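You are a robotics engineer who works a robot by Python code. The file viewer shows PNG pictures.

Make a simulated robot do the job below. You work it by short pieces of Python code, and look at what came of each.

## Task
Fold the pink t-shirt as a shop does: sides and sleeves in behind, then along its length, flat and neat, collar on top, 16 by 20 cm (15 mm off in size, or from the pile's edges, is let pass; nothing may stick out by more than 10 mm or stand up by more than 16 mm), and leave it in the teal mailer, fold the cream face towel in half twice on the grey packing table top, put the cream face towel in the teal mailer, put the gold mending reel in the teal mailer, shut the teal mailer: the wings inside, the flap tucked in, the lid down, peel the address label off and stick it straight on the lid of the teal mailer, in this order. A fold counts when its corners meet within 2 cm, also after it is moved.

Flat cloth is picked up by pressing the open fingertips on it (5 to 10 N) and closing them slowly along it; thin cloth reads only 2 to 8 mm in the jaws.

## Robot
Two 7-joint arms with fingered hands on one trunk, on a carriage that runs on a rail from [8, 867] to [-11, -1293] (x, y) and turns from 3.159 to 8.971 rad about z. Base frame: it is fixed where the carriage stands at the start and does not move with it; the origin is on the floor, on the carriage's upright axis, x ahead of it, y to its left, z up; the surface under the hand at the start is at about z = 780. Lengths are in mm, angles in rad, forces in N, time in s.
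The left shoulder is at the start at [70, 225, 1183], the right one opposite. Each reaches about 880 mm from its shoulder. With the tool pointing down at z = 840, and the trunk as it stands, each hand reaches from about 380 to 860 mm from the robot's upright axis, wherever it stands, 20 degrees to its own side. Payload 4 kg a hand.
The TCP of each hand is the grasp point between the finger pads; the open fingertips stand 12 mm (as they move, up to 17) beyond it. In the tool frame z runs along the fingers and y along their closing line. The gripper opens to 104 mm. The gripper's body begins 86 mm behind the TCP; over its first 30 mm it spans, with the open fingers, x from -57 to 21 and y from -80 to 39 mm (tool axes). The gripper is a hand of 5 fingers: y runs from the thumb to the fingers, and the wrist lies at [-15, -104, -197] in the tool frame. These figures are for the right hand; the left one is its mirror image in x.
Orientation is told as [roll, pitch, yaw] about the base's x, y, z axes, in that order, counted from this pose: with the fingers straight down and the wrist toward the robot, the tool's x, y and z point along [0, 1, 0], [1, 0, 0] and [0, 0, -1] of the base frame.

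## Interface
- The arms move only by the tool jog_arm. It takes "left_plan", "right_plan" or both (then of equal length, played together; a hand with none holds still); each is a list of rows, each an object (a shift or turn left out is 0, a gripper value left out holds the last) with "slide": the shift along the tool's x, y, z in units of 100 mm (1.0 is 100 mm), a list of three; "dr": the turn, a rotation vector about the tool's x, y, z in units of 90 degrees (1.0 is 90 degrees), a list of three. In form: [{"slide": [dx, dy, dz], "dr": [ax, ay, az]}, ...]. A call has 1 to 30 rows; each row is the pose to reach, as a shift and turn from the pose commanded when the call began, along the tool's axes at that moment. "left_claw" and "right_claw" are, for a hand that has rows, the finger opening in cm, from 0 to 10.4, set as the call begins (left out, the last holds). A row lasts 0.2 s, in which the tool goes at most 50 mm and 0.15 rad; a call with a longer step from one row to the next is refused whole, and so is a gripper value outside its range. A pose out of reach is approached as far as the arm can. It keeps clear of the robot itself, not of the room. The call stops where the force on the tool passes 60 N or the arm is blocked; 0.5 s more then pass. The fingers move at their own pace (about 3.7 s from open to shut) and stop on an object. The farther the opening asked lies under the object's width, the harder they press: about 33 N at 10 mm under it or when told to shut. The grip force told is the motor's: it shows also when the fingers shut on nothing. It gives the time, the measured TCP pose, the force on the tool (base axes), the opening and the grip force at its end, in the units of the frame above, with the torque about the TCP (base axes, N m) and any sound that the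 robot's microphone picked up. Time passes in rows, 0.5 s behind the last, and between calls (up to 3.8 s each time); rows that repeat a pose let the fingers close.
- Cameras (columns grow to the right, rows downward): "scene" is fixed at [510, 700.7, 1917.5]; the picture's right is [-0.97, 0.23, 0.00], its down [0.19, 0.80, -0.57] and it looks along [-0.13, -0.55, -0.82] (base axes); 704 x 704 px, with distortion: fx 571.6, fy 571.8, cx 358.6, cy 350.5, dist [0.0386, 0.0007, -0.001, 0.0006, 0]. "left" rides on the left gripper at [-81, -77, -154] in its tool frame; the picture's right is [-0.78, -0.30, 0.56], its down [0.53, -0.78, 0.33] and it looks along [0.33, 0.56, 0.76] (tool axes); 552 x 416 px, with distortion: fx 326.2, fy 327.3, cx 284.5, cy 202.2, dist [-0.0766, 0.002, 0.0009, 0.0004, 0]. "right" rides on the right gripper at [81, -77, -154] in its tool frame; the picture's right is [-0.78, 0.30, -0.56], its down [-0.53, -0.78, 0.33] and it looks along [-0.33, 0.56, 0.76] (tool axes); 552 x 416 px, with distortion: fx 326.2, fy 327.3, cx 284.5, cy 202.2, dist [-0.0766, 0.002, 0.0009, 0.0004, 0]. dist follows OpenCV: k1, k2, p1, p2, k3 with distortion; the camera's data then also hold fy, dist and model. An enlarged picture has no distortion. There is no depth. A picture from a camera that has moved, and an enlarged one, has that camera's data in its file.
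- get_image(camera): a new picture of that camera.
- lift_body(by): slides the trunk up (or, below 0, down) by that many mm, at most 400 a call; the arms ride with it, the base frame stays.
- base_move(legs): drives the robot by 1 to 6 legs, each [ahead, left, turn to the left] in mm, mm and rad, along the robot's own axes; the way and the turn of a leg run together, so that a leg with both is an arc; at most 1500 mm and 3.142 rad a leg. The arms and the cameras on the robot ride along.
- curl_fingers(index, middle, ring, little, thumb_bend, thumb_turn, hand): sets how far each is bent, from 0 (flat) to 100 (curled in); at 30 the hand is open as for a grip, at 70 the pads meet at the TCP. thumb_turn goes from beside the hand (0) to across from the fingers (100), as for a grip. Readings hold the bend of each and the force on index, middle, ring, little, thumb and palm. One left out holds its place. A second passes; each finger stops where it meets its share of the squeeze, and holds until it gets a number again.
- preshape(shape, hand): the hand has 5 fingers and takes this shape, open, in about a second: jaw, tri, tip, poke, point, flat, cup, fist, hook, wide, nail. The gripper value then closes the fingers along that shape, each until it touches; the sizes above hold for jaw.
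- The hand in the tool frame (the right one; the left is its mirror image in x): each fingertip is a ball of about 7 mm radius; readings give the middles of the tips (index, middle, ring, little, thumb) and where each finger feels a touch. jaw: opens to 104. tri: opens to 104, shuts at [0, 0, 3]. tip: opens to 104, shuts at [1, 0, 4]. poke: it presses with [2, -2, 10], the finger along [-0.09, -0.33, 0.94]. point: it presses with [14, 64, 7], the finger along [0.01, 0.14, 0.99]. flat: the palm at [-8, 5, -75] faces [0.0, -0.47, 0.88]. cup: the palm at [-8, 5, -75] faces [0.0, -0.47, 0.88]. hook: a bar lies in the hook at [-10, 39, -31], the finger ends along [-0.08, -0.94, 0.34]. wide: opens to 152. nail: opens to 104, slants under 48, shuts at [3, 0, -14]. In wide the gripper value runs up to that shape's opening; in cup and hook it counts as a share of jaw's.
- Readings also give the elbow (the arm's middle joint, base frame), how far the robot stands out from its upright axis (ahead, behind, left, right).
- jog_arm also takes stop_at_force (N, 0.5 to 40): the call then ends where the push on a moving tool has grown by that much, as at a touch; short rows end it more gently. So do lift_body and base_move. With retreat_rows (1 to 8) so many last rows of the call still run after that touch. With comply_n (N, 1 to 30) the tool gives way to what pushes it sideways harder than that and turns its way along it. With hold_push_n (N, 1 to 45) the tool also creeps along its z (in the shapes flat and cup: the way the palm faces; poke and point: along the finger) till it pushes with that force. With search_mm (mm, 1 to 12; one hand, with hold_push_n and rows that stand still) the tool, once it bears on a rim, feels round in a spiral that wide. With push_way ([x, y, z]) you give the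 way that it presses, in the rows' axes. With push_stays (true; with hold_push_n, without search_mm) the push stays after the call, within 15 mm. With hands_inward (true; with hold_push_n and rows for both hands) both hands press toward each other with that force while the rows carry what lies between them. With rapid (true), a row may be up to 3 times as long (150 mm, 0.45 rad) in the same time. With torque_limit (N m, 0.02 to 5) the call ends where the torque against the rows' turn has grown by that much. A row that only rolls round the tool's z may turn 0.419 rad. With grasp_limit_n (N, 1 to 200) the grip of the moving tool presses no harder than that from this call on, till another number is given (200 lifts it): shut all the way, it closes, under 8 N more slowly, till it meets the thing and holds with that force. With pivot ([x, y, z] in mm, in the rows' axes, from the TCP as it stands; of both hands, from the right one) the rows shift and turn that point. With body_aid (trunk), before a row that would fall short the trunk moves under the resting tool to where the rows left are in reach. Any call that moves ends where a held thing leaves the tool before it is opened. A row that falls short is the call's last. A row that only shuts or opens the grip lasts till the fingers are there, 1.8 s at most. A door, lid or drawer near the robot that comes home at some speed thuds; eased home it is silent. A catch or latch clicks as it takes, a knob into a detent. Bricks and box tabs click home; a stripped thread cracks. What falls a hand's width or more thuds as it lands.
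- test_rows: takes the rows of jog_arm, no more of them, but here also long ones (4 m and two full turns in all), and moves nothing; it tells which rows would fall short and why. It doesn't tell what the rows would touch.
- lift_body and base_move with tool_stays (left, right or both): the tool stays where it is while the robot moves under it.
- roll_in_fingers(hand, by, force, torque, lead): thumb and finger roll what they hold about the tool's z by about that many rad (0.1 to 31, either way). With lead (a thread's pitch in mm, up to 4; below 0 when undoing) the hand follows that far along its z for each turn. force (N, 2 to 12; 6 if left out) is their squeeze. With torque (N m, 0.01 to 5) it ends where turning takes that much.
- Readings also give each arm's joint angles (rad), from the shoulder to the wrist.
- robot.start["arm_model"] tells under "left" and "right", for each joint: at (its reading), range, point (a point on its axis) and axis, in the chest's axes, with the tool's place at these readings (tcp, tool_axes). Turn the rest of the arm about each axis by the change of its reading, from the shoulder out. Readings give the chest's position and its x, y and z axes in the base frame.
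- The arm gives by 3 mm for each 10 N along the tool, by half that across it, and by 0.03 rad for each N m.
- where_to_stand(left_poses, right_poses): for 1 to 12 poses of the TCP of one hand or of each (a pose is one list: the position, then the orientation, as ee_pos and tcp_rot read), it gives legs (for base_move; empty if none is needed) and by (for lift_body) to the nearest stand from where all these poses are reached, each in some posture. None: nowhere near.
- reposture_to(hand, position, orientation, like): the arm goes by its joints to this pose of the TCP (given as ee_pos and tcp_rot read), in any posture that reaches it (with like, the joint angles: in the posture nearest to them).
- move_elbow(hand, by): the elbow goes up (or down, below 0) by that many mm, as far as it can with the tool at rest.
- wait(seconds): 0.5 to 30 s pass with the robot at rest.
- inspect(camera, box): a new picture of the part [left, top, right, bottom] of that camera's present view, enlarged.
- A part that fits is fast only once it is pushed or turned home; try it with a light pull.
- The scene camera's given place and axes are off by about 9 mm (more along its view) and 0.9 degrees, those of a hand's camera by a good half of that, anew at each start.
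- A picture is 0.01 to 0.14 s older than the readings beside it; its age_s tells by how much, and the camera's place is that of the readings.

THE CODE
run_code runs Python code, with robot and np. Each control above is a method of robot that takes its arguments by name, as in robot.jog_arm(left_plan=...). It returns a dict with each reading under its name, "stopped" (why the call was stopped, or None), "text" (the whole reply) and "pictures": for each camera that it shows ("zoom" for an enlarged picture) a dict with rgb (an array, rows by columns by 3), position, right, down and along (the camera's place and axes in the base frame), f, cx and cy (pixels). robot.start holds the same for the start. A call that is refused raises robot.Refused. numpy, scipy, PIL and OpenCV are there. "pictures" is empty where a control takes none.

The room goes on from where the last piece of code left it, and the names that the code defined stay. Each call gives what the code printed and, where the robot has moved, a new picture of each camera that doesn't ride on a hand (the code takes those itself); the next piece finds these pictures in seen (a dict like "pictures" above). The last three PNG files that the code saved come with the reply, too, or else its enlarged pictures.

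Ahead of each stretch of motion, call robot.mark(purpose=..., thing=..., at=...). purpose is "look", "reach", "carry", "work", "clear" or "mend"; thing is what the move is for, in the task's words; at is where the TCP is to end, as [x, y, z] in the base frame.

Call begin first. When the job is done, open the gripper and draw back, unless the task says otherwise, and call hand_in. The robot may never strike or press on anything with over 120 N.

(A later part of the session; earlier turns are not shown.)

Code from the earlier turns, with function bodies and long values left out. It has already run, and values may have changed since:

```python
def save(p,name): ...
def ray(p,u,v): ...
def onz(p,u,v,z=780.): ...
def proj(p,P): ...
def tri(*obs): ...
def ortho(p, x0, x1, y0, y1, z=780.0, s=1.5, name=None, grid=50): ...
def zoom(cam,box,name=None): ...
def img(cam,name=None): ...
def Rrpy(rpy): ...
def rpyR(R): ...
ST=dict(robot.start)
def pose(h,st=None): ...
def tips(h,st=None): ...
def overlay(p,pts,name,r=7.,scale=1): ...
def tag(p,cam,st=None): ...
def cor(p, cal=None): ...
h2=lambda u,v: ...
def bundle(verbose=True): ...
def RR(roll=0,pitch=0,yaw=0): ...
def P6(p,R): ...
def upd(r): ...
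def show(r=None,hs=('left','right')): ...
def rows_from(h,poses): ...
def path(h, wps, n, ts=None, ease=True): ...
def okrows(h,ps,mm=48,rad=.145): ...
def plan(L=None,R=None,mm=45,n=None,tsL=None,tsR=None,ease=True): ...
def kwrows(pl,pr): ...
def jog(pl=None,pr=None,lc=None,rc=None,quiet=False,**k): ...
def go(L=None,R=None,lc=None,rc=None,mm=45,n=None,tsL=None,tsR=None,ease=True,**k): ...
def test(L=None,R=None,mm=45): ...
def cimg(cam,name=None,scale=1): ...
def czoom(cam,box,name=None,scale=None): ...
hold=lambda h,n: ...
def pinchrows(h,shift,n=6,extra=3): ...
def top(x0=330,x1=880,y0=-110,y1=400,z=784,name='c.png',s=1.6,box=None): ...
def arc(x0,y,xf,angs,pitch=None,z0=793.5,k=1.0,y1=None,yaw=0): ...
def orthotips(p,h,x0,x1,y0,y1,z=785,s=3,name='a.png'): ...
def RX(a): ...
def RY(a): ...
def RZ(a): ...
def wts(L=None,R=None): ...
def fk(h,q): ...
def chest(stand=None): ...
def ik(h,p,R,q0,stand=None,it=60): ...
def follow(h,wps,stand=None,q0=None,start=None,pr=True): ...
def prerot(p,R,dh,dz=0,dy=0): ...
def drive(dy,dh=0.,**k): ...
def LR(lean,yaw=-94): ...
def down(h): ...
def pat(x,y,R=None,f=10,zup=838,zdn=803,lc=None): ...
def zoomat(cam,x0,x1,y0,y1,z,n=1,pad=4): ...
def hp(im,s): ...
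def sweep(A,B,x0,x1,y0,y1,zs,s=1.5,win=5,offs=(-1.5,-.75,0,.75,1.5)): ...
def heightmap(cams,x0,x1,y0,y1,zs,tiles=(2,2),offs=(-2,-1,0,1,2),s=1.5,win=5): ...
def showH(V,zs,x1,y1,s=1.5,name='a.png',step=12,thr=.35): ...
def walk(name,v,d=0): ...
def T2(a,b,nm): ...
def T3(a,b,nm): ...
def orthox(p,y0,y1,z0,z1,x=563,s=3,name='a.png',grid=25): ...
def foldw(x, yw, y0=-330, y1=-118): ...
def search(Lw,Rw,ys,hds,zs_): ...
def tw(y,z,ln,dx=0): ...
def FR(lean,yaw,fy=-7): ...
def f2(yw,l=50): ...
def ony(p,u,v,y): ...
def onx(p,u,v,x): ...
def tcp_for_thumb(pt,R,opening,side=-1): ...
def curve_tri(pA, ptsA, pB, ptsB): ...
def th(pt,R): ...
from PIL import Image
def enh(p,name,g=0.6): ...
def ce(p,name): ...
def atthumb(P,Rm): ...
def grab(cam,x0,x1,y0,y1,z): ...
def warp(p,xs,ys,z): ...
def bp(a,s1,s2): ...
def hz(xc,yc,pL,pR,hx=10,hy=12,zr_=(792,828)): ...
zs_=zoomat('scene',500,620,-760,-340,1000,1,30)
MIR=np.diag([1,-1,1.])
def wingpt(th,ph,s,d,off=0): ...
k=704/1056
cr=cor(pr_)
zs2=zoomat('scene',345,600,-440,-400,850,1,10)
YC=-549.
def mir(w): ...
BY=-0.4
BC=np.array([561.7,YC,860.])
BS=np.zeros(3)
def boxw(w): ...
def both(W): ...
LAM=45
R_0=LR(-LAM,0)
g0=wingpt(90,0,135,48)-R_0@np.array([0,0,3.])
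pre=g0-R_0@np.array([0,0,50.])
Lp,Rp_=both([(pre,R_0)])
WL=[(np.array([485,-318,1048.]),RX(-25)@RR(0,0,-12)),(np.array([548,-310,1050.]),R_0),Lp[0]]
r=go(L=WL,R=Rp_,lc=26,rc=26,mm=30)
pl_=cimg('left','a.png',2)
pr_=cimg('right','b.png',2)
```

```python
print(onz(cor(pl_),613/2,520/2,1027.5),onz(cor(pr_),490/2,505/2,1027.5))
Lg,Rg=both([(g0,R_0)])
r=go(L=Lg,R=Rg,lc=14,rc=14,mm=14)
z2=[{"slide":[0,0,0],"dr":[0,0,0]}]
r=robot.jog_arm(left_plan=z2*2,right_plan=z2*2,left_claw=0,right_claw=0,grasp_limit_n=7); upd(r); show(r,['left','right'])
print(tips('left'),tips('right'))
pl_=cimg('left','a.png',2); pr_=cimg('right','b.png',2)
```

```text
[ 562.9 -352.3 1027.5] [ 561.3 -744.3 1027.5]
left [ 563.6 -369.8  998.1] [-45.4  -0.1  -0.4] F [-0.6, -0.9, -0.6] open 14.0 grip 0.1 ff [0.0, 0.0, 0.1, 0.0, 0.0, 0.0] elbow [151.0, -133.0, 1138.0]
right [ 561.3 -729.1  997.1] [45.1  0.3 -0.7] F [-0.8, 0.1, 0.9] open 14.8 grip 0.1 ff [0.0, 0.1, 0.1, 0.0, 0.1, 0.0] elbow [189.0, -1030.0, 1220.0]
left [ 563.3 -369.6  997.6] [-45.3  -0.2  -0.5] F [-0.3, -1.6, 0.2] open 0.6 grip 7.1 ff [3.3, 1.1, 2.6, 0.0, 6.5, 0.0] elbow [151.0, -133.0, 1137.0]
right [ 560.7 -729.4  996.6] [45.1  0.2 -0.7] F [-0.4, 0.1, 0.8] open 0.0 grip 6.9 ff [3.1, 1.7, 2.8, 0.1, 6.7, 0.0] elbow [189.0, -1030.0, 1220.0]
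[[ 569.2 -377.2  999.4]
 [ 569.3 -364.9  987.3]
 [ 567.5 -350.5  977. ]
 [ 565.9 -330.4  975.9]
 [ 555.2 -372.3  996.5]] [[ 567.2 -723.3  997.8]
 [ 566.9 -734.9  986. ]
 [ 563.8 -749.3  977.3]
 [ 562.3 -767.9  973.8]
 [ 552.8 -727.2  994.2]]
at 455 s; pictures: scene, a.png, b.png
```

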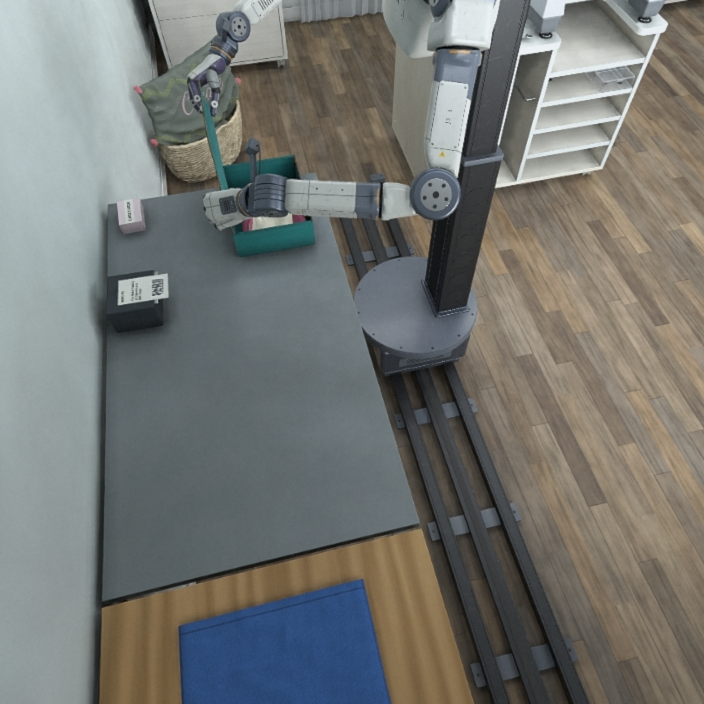

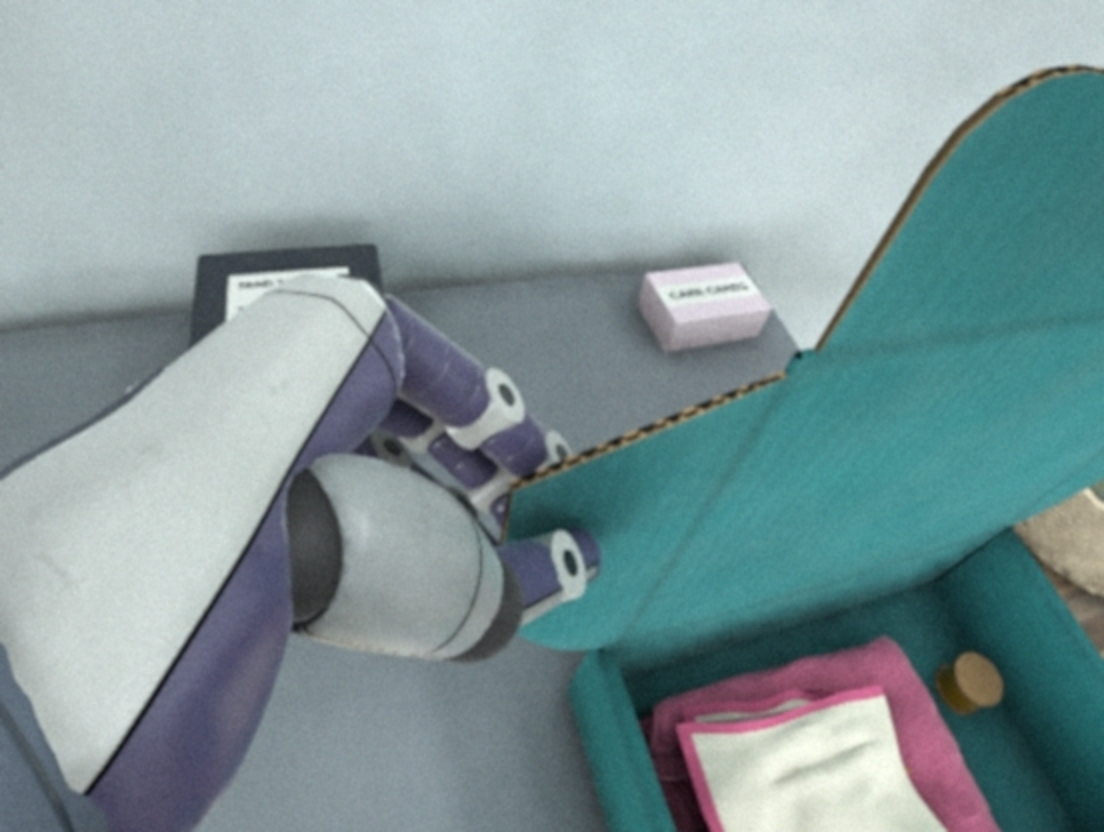

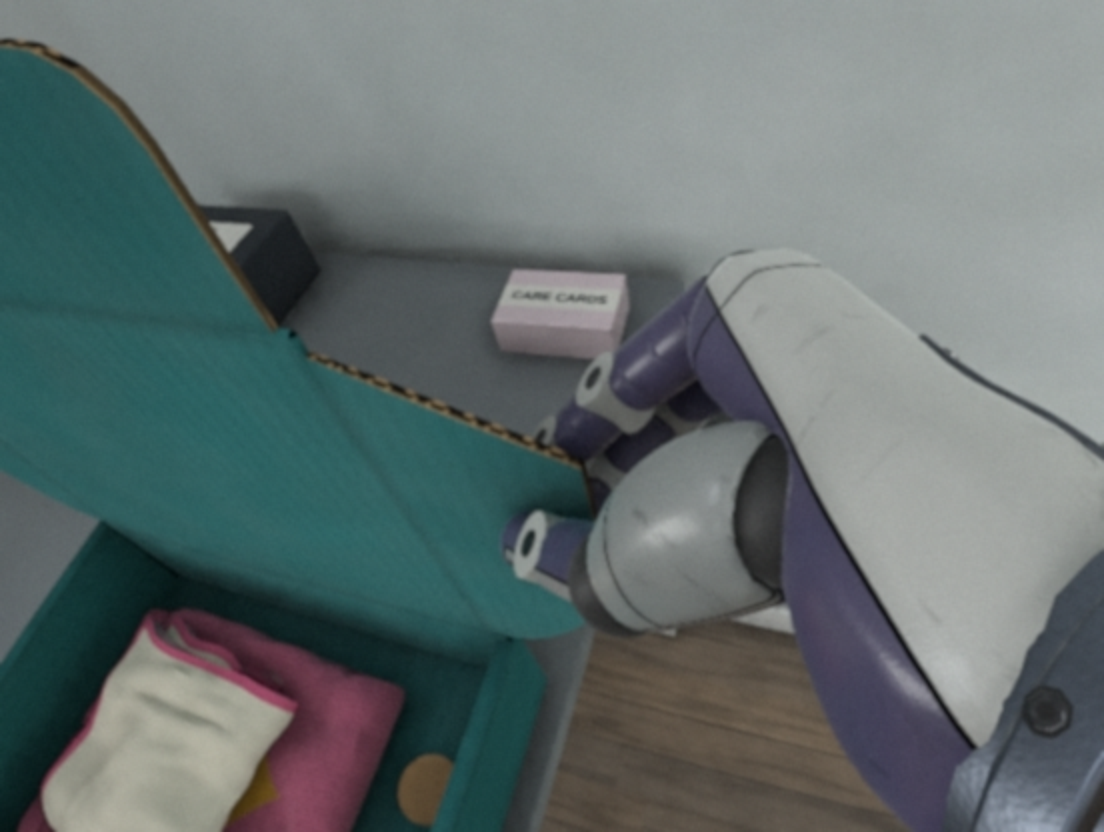

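```python
def pinchpose(th,ph,psi,s=135,d=47.5,lam=LAM):
    Rm=RZ(psi)@LR(-lam,0)
    return (wingpt(th,ph,s,d)-Rm@np.array([0,0,3.]),Rm)
W=[pinchpose(90,ph,ph*42/65) for ph in np.linspace(0,65,12)[1:]]
L_,R_=both(W)
t=robot.test_rows(**kwrows(L_,R_)); print(t['text'][:400])
if 'every row' in t['text']:
    robot.mark(purpose='work',thing='teal mailer wings',at=[float(v) for v in L_[-1][0]])
    r=jog(L_,R_,stop_at_force=9)
    print(tips('left'),tips('right'))
    pl_=cimg('left','a.png',2); pr_=cimg('right','b.png',2)
    zs_=zoomat('scene',420,620,-760,-340,1000,1,30); Image.fromarray(zs_['rgb']).resize((1056,1056),Image.BICUBIC).save('c.png')
```

```text
every row is in reach
left fingertips at the last pose, as now bent (base frame): [[528.0, -399.0, 998.0], [520.0, -390.0, 986.0], [509.0, -381.0, 977.0], [494.0, -367.0, 975.0], [514.0, -405.0, 996.0]]
right fingertips at the last pose, as now bent (base frame): [[525.0, -699.0, 998.0], [517.0, -708.0, 987.0], [506.0, -717.0, 978.0], [492.0, -730.0, 975.0], [512.0, -693.0, 995.0]]
STOPPED: stopped in row 7 (left hand): the force on the tool changed by as much as was asked; the commanded pose now lies on the row's line, as far along as the tool got
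left [ 538.9 -371.8  998.3] [-44.5  -0.3  20. ] F [-1.0, 1.9, 0.9] open 0.0 grip 7.7 ff [3.2, 1.4, 3.8, 0.0, 7.5, 0.1] elbow [82.0, -178.0, 1099.0]
right [ 536.9 -726.8  997.5] [ 44.5  -0.4 -21. ] F [-0.6, -2.1, 1.4] open 0.0 grip 6.9 ff [2.7, 2.5, 2.9, 0.1, 6.6, 0.0] elbow [115.0, -999.0, 1156.0]
[[ 547.1 -376.9 1000. ]
 [ 542.8 -365.2  988. ]
 [ 537.3 -352.5  977.8]
 [ 527.6 -333.9  977.1]
 [ 532.1 -376.7  996. ]] [[ 545.7 -722.1  998.8]
 [ 540.2 -732.8  986.2]
 [ 534.2 -746.3  978.2]
 [ 525.1 -763.7  975.1]
 [ 530.3 -722.   995. ]]
at 458 s; pictures: scene, a.png, b.png, c.png
```

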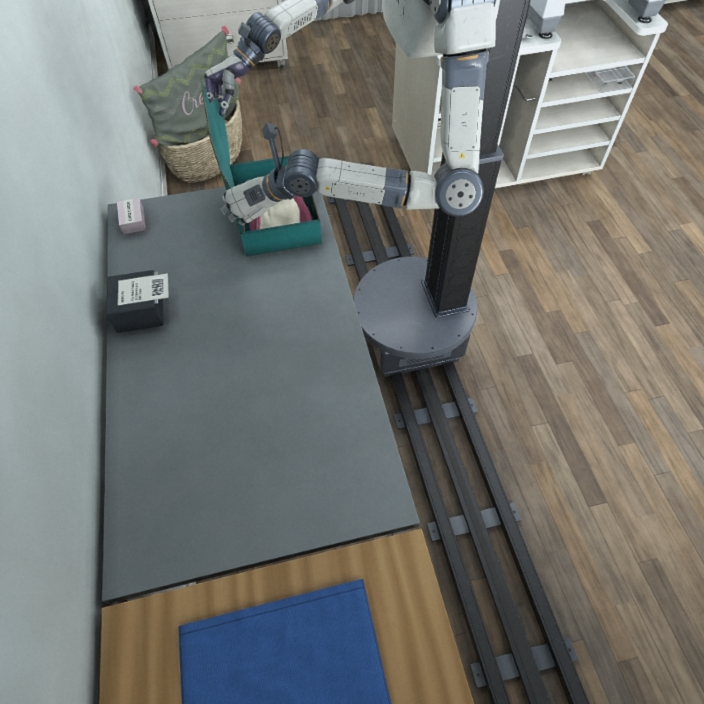

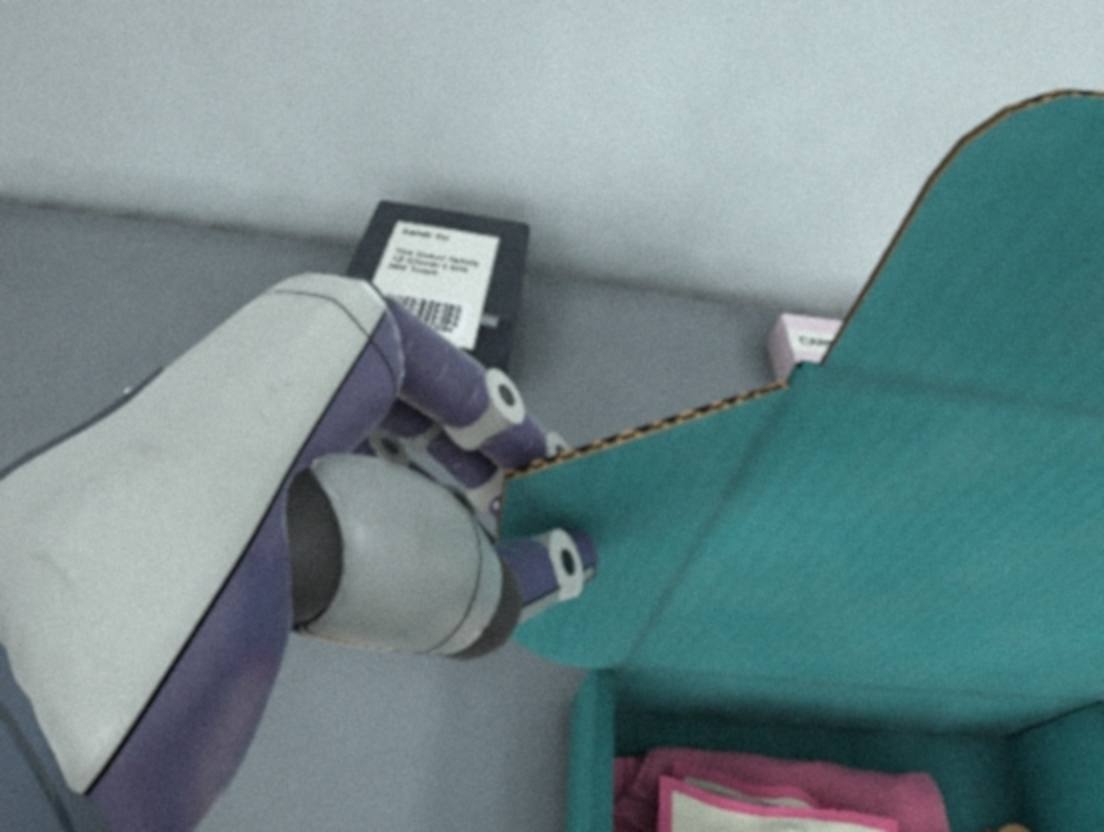

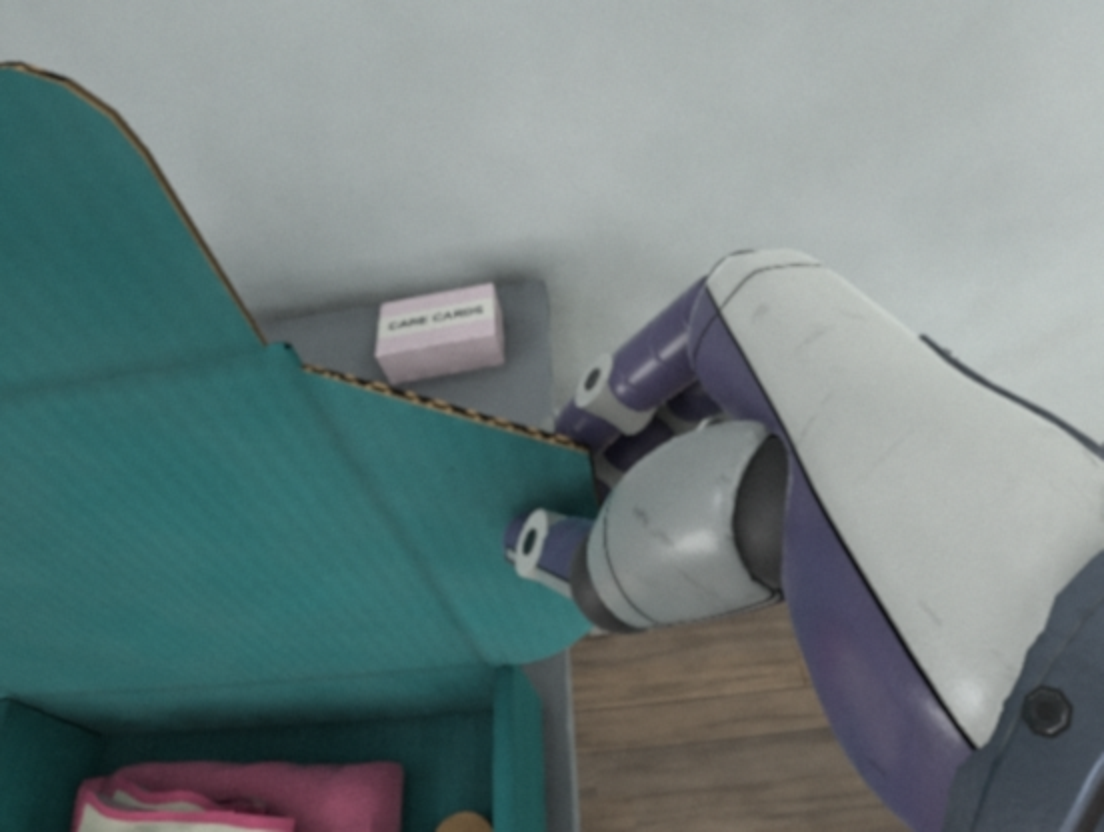

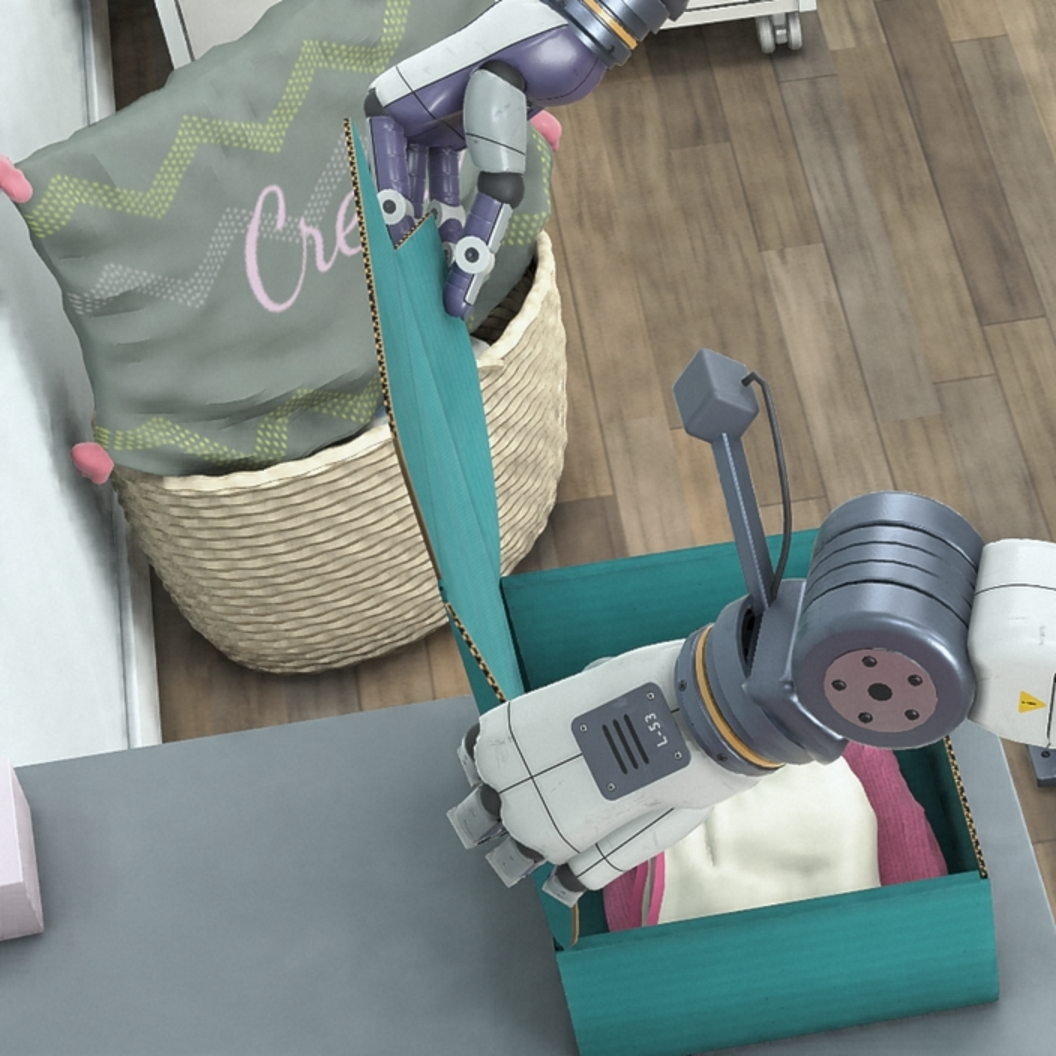

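```python
k=704/1056; cl=cor(pl_); cr=cor(pr_)
print('front-left top',onz(zs_,988*k,876*k,860),'bottom',onz(zs_,998*k,999*k,781))
print('back-left top',onz(zs_,556*k,950*k,860))
print('R hinge',onz(zs_,501*k,578*k,860),onz(cr,497/2,667/2,860),'L hinge',onz(cl,612/2,670/2,860))
print('R root',tri((zs_,397*k,247*k),(cr,302/2,367/2)),'R tip',tri((zs_,434*k,212*k),(cr,590/2,450/2)))
print('L root',tri((zs_,447*k,601*k),(cl,785/2,384/2)),'L tip',onz(cl,505/2,475/2,1027.5))
# before
print('before: front-left top',onz(zs2,919*k,468*k,860),'bottom',onz(zs2,936*k,659*k,781),'back-left bottom',onz(zs2,283*k,773*k,781))
print(r['text'][:300]); print(ST['left_torque'],ST['right_torque'])
```

```text
front-left top [ 339.4 -410.8  860. ] bottom [ 339.8 -408.1  781. ]
back-left top [ 544.9 -411.9  860. ]
R hinge [ 538.2 -686.2  860. ] [ 538.7 -680.8  860. ] L hinge [ 540.6 -416.5  860. ]
R root (array([ 550.9, -677.5, 1054.2]), [0.7, 0.7]) R tip (array([ 532.7, -742.7, 1029.3]), [1.3, 1.3])
L root (array([ 554.7, -421.1, 1052.1]), [1.2, 1.2]) L tip [ 533.8 -355.2 1027.5]
before: front-left top [ 357.4 -410.6  860. ] bottom [ 358.  -409.2  781. ] back-left bottom [ 563.  -410.9  781. ]
time_s: 457.4
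left_ee_pos: [538.9, -371.8, 998.3]
left_tcp_rot: [-0.777, -0.005, 0.349]
left_force: [-1.0, 1.9, 0.9]
left_torque: [0.0, -0.2, -0.01]
left_opening: 0.0
left_gripper_force: 7.7
left_shape: jaw
left_bend: [70.0, 70.0, 70.0, 72.0, 70.0, 100.0]
left_finger forces: [3.2, 1.4, 3.8, 0.0, 7.5
[0.0, -0.2, -0.01] [-0.18, 0.01, 0.0]
at 458 s; pictures: none, as the robot has not moved
```

```python
W=[]
for t_ in np.linspace(0,1,9)[1:]:
    ph=17+t_*(46-17); psi=20.5+t_*(45-20.5)
    p,Rm=pinchpose(90,ph,psi,s=135.5,d=47.5)
    W.append((p+np.array([-10*(1-t_),0,0]),Rm))
for t_ in np.linspace(0,1,6)[1:]:
    W.append(pinchpose(90,46+t_*26,45+t_*2,s=135.5,d=47.5))
L_,R_=both(W); print(L_[0][0],R_[0][0],L_[-1][0])
t=robot.test_rows(**kwrows(L_,R_)); print(t['text'][:100])
if 'every row' in t['text']:
    r=jog(L_,R_,stop_at_force=14)
    print(tips('left'),tips('right')); print(ST['left_torque'],ST['right_torque'])
    pl_=cimg('left','a.png',2); pr_=cimg('right','b.png',2)
    zs_=zoomat('scene',420,620,-760,-340,1000,1,30); Image.fromarray(zs_['rgb']).resize((1056,1056),Image.BICUBIC).save('c.png')
```

```text
[ 536.6 -372.9  997.6] [ 534.1 -724.7  997.6] [ 516.  -403.1  997.6]
every row is in reach
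left fingertips at the last pose, as now bent (base frame): [[524.0, -404.0, 9
left [ 514.3 -400.7  999.6] [-45.2  -0.2  46.9] F [-1.8, 6.8, 2.5] open 0.0 grip 7.0 ff [10.7, 0.7, 0.1, 0.0, 6.1, 0.1] elbow [36.0, -269.0, 1071.0]
right [ 512.4 -694.7  999.7] [ 45.2  -0.1 -47.7] F [-0.7, -4.9, 2.8] open 0.0 grip 6.9 ff [8.5, 1.3, 0.0, 0.0, 5.4, 0.0] elbow [50.0, -865.0, 1078.0]
[[ 527.  -399.7 1001.2]
 [ 514.  -393.   989.6]
 [ 501.  -386.5  980.7]
 [ 487.2 -372.2  978. ]
 [ 511.1 -407.6  997.7]] [[ 524.7 -695.9 1000.4]
 [ 512.5 -701.   989.2]
 [ 501.3 -711.9  980.9]
 [ 485.4 -722.1  976.8]
 [ 509.8 -687.5  998.2]]
[-0.09, -0.19, 0.05] [-0.03, 0.03, -0.06]
at 461 s; pictures: scene, a.png, b.png, c.png
```

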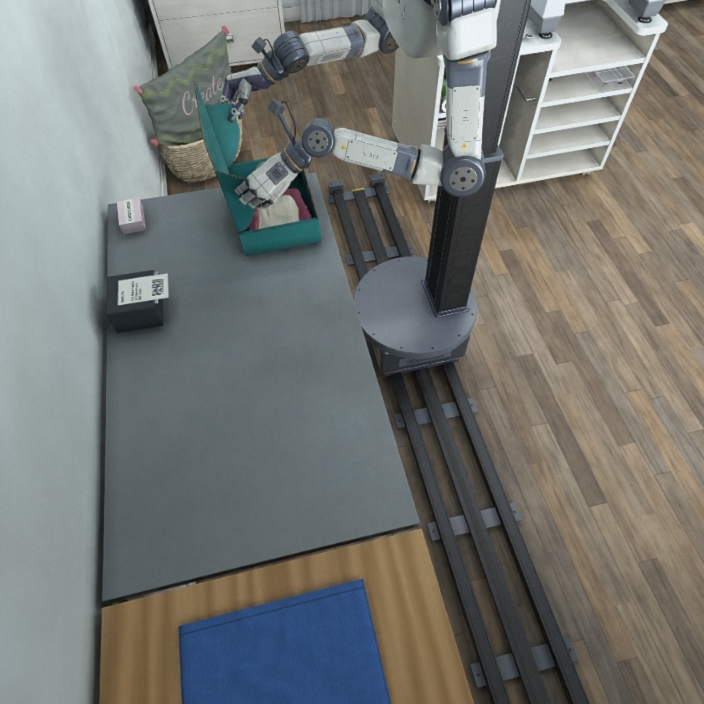

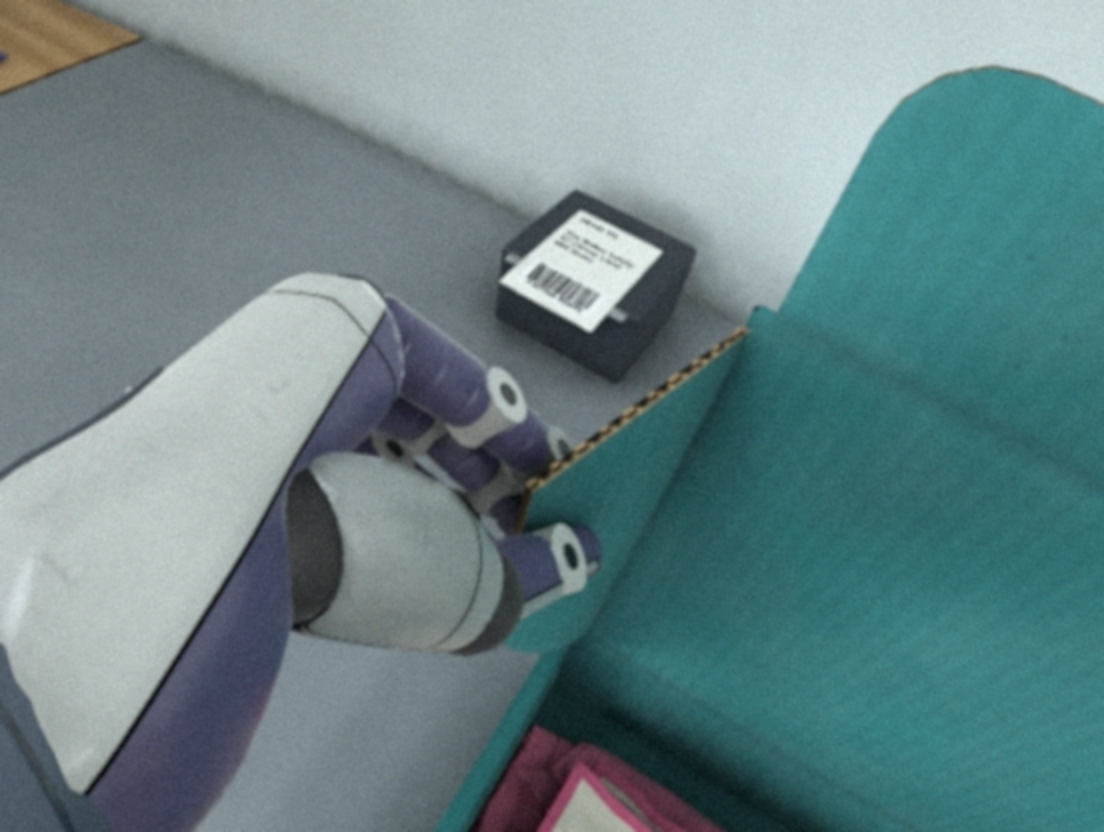

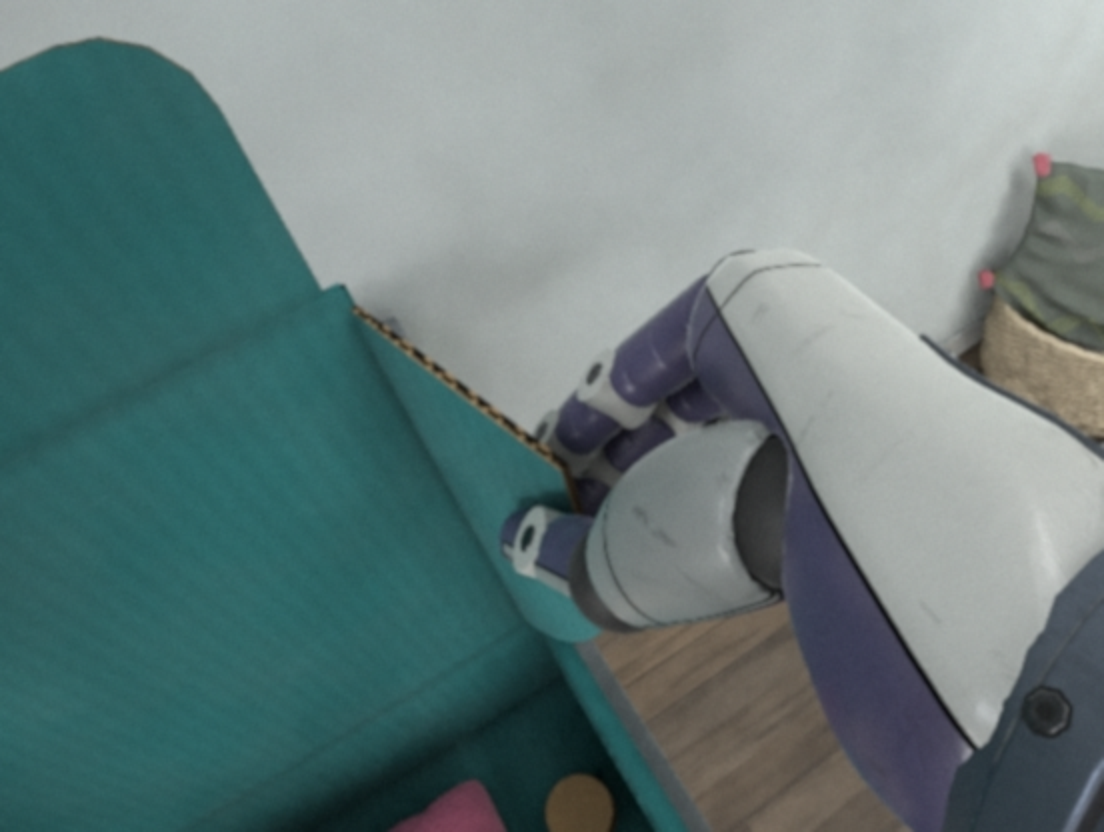

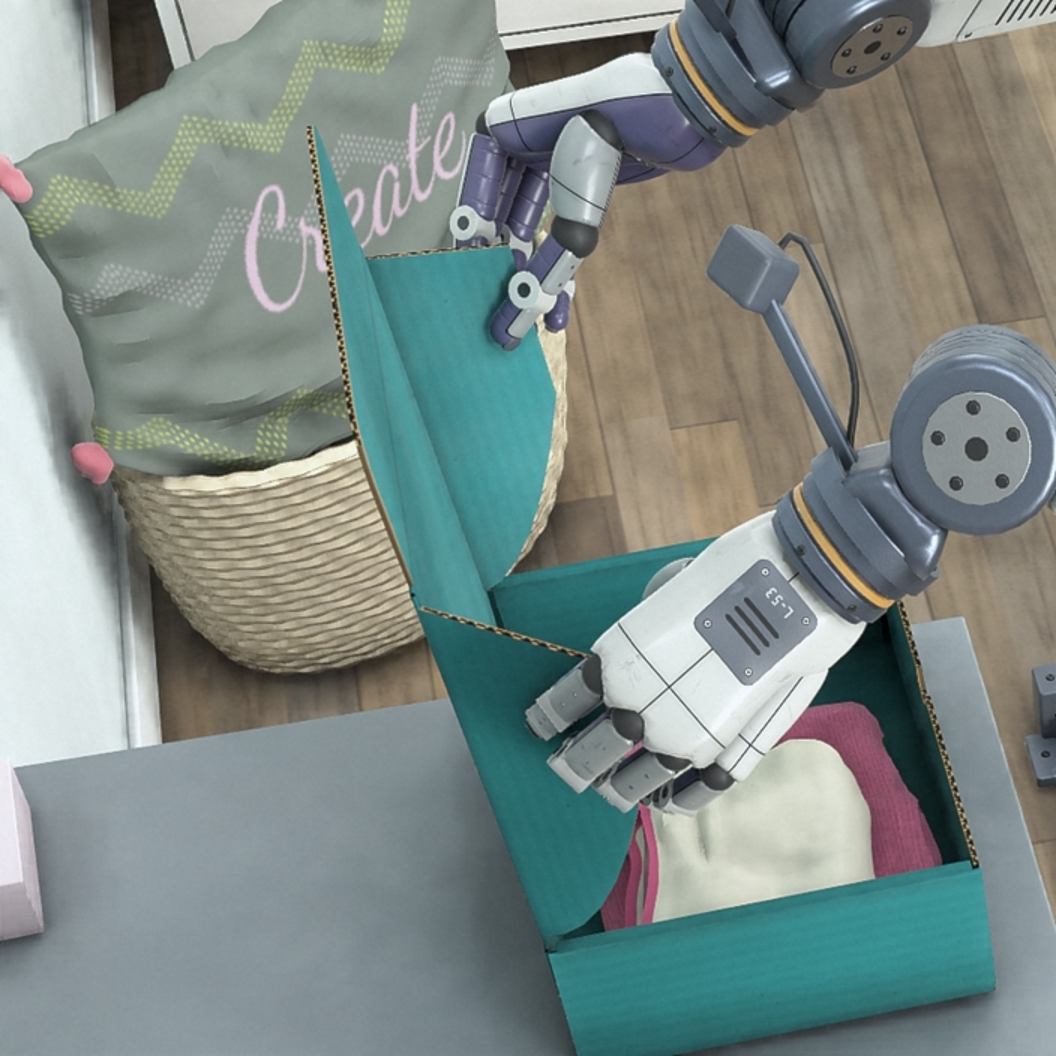

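```python
k=704/1056; cl=cor(pl_); cr=cor(pr_)
print('front-left top',onz(zs_,981*k,866*k,860),'bottom',onz(zs_,994*k,989*k,781))
print('back-left top',onz(zs_,550*k,952*k,860))
print('R hinge',onz(zs_,494*k,588*k,860),'L hinge',onz(cl,562/2,652/2,860))
Rr=tri((zs_,369*k,259*k),(cr,354/2,309/2)); Rt=tri((zs_,510*k,247*k),(cr,566/2,468/2))
Lr=tri((zs_,421*k,607*k),(cl,746/2,329/2))
print(Rr,Rt,Lr,'L tip',onz(cl,527/2,487/2,1035))
```

```text
front-left top [ 341.3 -418.2  860. ] bottom [ 340.4 -415.3  781. ]
back-left top [ 547.8 -411.3  860. ]
R hinge [ 542.6 -679.1  860. ] L hinge [ 534.1 -417.2  860. ]
(array([ 564.5, -675.3, 1052.3]), [1.1, 1.1]) (array([ 500.5, -700.5, 1032.1]), [1.1, 1.1]) (array([ 565.9, -421.7, 1051.5]), [0.6, 0.6]) L tip [ 499.8 -395.1 1035. ]
at 461 s; pictures: none, as the robot has not moved
```

```python
W=[]
for t_ in np.linspace(0,1,6)[1:]:
    p,Rm=pinchpose(90,72+t_*8,47,s=135.5,d=47.5)
    W.append((p+np.array([-17*t_,0,0]),Rm))
L_,R_=both(W)
t=robot.test_rows(**kwrows(L_,R_)); print(t['text'][:100])
if 'every row' in t['text']:
    r=jog(L_,R_,stop_at_force=14)
    BS=np.array([-17.,0,0])
    for h in ['left','right']:
        r=robot.curl_fingers(thumb_bend=30,hand=h); upd(r); show(r,['left','right'])
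    print(tips('left'),tips('right')); print(ST['left_torque'],ST['right_torque'],ST['left_bend'],ST['right_bend'])
    pl_=cimg('left','a.png',2); pr_=cimg('right','b.png',2)
    zs_=zoomat('scene',420,620,-760,-340,1000,1,30); Image.fromarray(zs_['rgb']).resize((1056,1056),Image.BICUBIC).save('c.png')
```

```text
every row is in reach
left fingertips at the last pose, as now bent (base frame): [[510.0, -412.0, 9
left [ 498.1 -408.   997. ] [-44.9   0.   47. ] F [-1.5, 9.2, 2.4] open 0.0 grip 6.9 ff [15.9, 0.5, 0.0, 0.1, 7.9, 0.0] elbow [27.0, -259.0, 1075.0]
right [ 495.8 -688.8  996.9] [ 45.    0.  -47.5] F [0.3, -6.7, 2.7] open 0.0 grip 7.1 ff [13.1, 0.7, 0.0, 0.0, 6.9, 0.0] elbow [35.0, -862.0, 1079.0]
left [ 497.6 -411.6  995.8] [-44.8   0.3  46.5] F [-1.6, 4.0, 0.4] open 43.0 grip 1.8 ff [3.5, 0.0, 0.1, 0.0, 0.1, 0.0] elbow [28.0, -258.0, 1075.0]
right [ 495.6 -688.7  996.9] [ 45.    0.1 -47.4] F [-0.3, -5.8, 2.8] open 0.0 grip 6.7 ff [11.6, 0.8, 0.0, 0.0, 6.4, 0.1] elbow [35.0, -862.0, 1079.0]
left [ 497.8 -411.4  995.5] [-44.8   0.3  46.4] F [-1.2, 3.4, 0.2] open 57.3 grip 1.5 ff [3.1, 0.0, 0.0, 0.1, 0.0, 0.0] elbow [28.0, -258.0, 1075.0]
right [ 495.1 -686.4  996.2] [ 45.    0.3 -47. ] F [-1.0, -2.6, 2.0] open 43.1 grip 1.3 ff [2.0, 0.4, 0.0, 0.0, 0.1, 0.0] elbow [35.0, -863.0, 1079.0]
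[[ 513.9 -408.6  996. ]
 [ 498.6 -405.2  986. ]
 [ 484.4 -397.1  976.7]
 [ 470.7 -382.7  974.1]
 [ 454.7 -450.8  990.9]] [[ 509.4 -689.5  996.3]
 [ 495.9 -694.2  984.5]
 [ 484.1 -703.7  977.4]
 [ 468.3 -714.1  973.4]
 [ 464.8 -654.3  988.9]]
[-0.08, -0.21, -0.03] [-0.05, 0.03, -0.02] [60.0, 70.0, 72.0, 72.0, 33.0, 100.0] [62.0, 70.0, 71.0, 72.0, 33.0, 100.0]
at 465 s; pictures: scene, a.png, b.png, c.png
```

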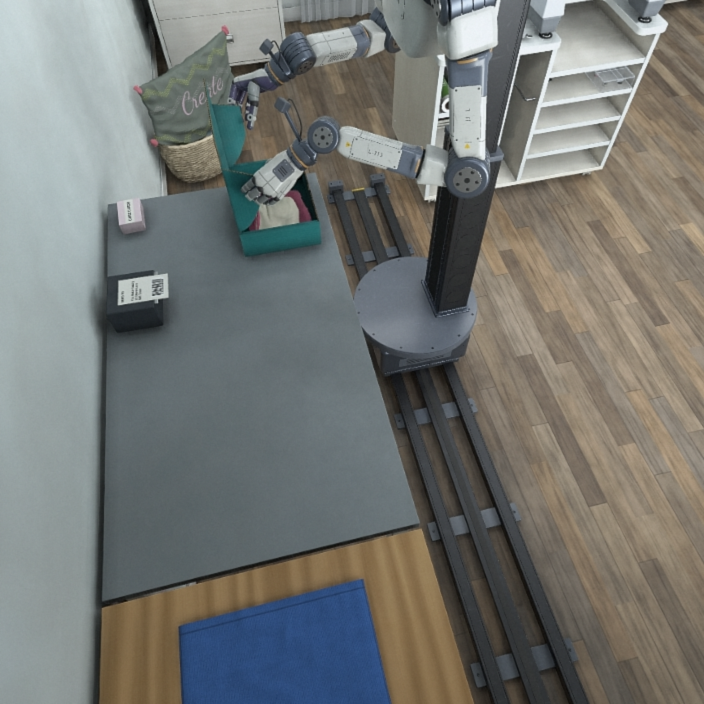

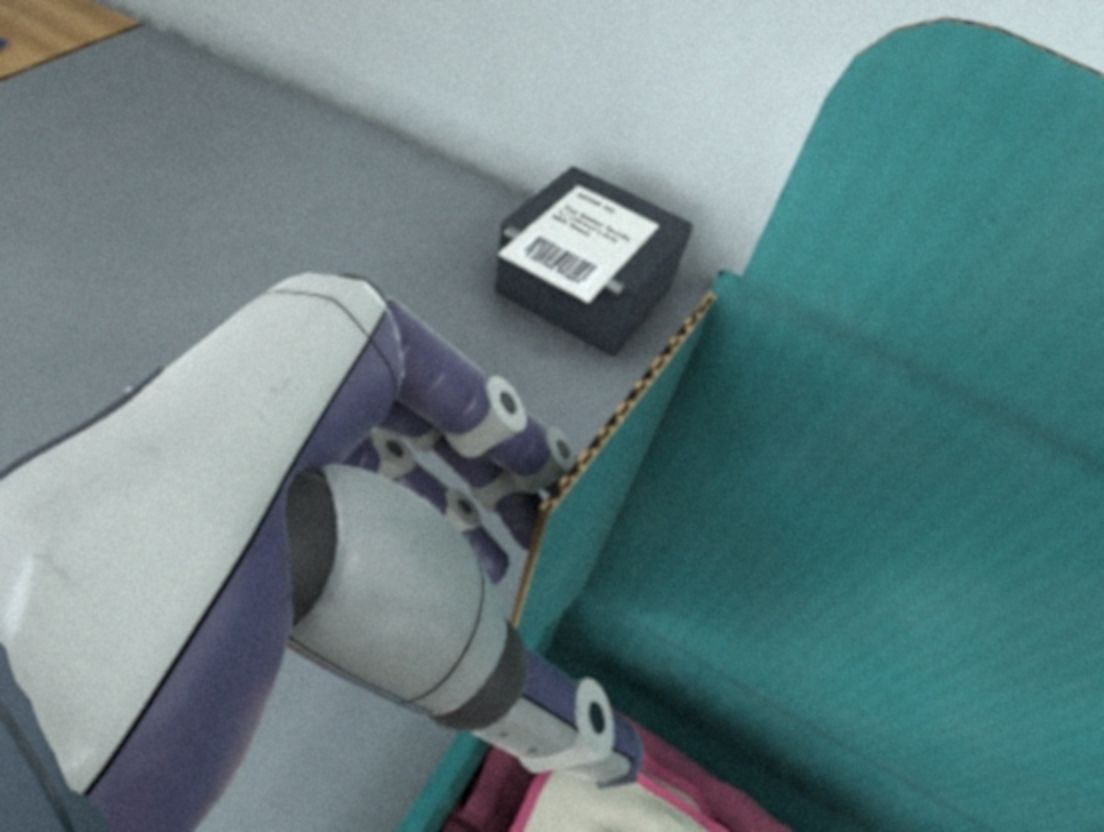

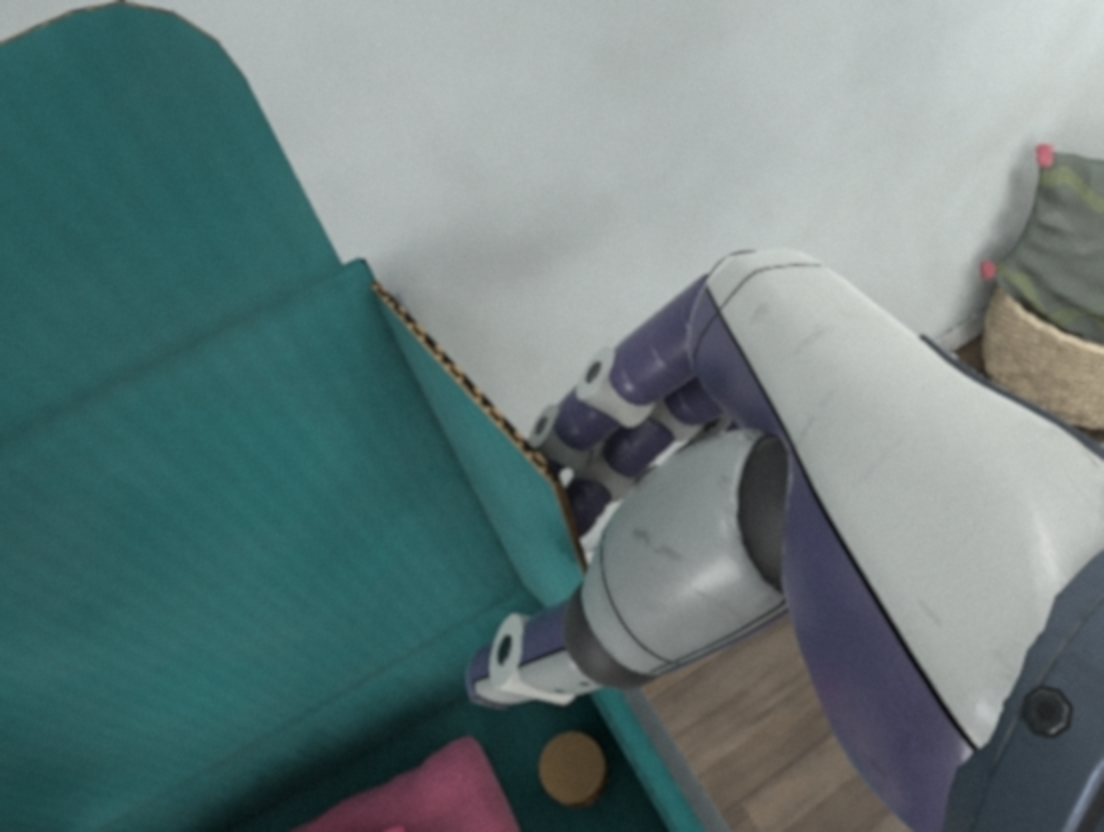

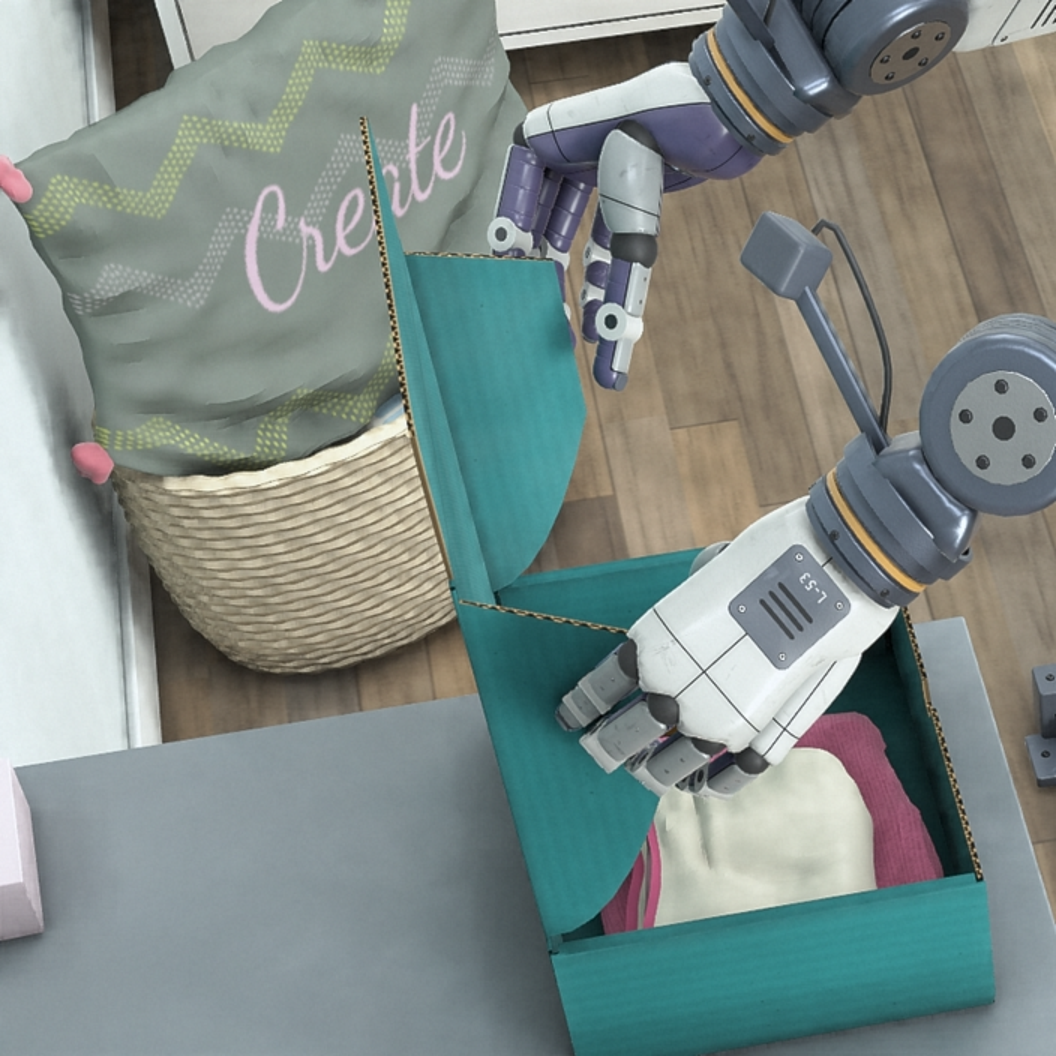

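```python
BY=-0.6
IL=np.array(ST['left_fingertips'][0]); IR=np.array(ST['right_fingertips'][0]); print(IL,IR)
def idxposes(th,ph,psi,s=136,d=33.5,lam=LAM):
    P=wingpt(th,ph,s,d,7.0); Rm=RZ(psi)@LR(-lam,0)
    (pl,Rl),(pr,Rr)=boxw((P,Rm)),boxw(mir((P,Rm)))
    return (pl-Rl@IL,Rl),(pr-Rr@IR,Rr)
keys=[(90,84,47),(88,95,46),(84,106,45),(76,108,43),(66,104,40),(56,99,37),(46,96,34),(38,95,31)]
K=[]
for a,b in zip(keys[:-1],keys[1:]):
    for t_ in (0.5,1): K.append(tuple(np.array(a)*(1-t_)+np.array(b)*t_))
PP=[idxposes(*k_) for k_ in K]; L_=[p[0] for p in PP]; R_=[p[1] for p in PP]
print(idxposes(*keys[0])[0][0],idxposes(*keys[0])[1][0])
t=robot.test_rows(**kwrows(L_,R_)); print(t['text'][:100])
if 'every row' in t['text']:
    robot.mark(purpose='work',thing='teal mailer lid',at=[float(v) for v in L_[-1][0]])
    r=jog(L_[:10],R_[:10],stop_at_force=8)
    print(tips('left')[0],tips('right')[0])
    pl_=cimg('left','a.png',2); pr_=cimg('right','b.png',2)
    zs_=zoomat('scene',360,600,-760,-340,960,1,30); Image.fromarray(zs_['rgb']).resize((1056,1056),Image.BICUBIC).save('c.png')
```

```text
[-7.3 13.1  6.5] [ 6.  12.   5.8]
[ 497.5 -411.5  995.4] [ 496.4 -685.4  995.9]
every row is in reach
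left fingertips at the last pose, as now bent (base frame): [[418.0, -415.0, 9
left [ 425.5 -418.   953.2] [-45.2   0.   36.5] F [-0.7, 0.0, -1.0] open 55.9 grip 0.0 ff [0.1, 0.0, 0.0, 0.0, 0.1, 0.0] elbow [-32.0, -212.0, 1100.0]
right [ 424.6 -678.1  952.4] [ 45.    0.1 -37.8] F [-0.8, 0.2, 0.9] open 58.4 grip 0.1 ff [0.0, 0.0, 0.0, 0.0, 0.0, 0.1] elbow [-20.0, -903.0, 1103.0]
[ 439.8 -419.   953.9] [ 441.8 -680.4  951.5]
at 469 s; pictures: scene, a.png, b.png, c.png
```

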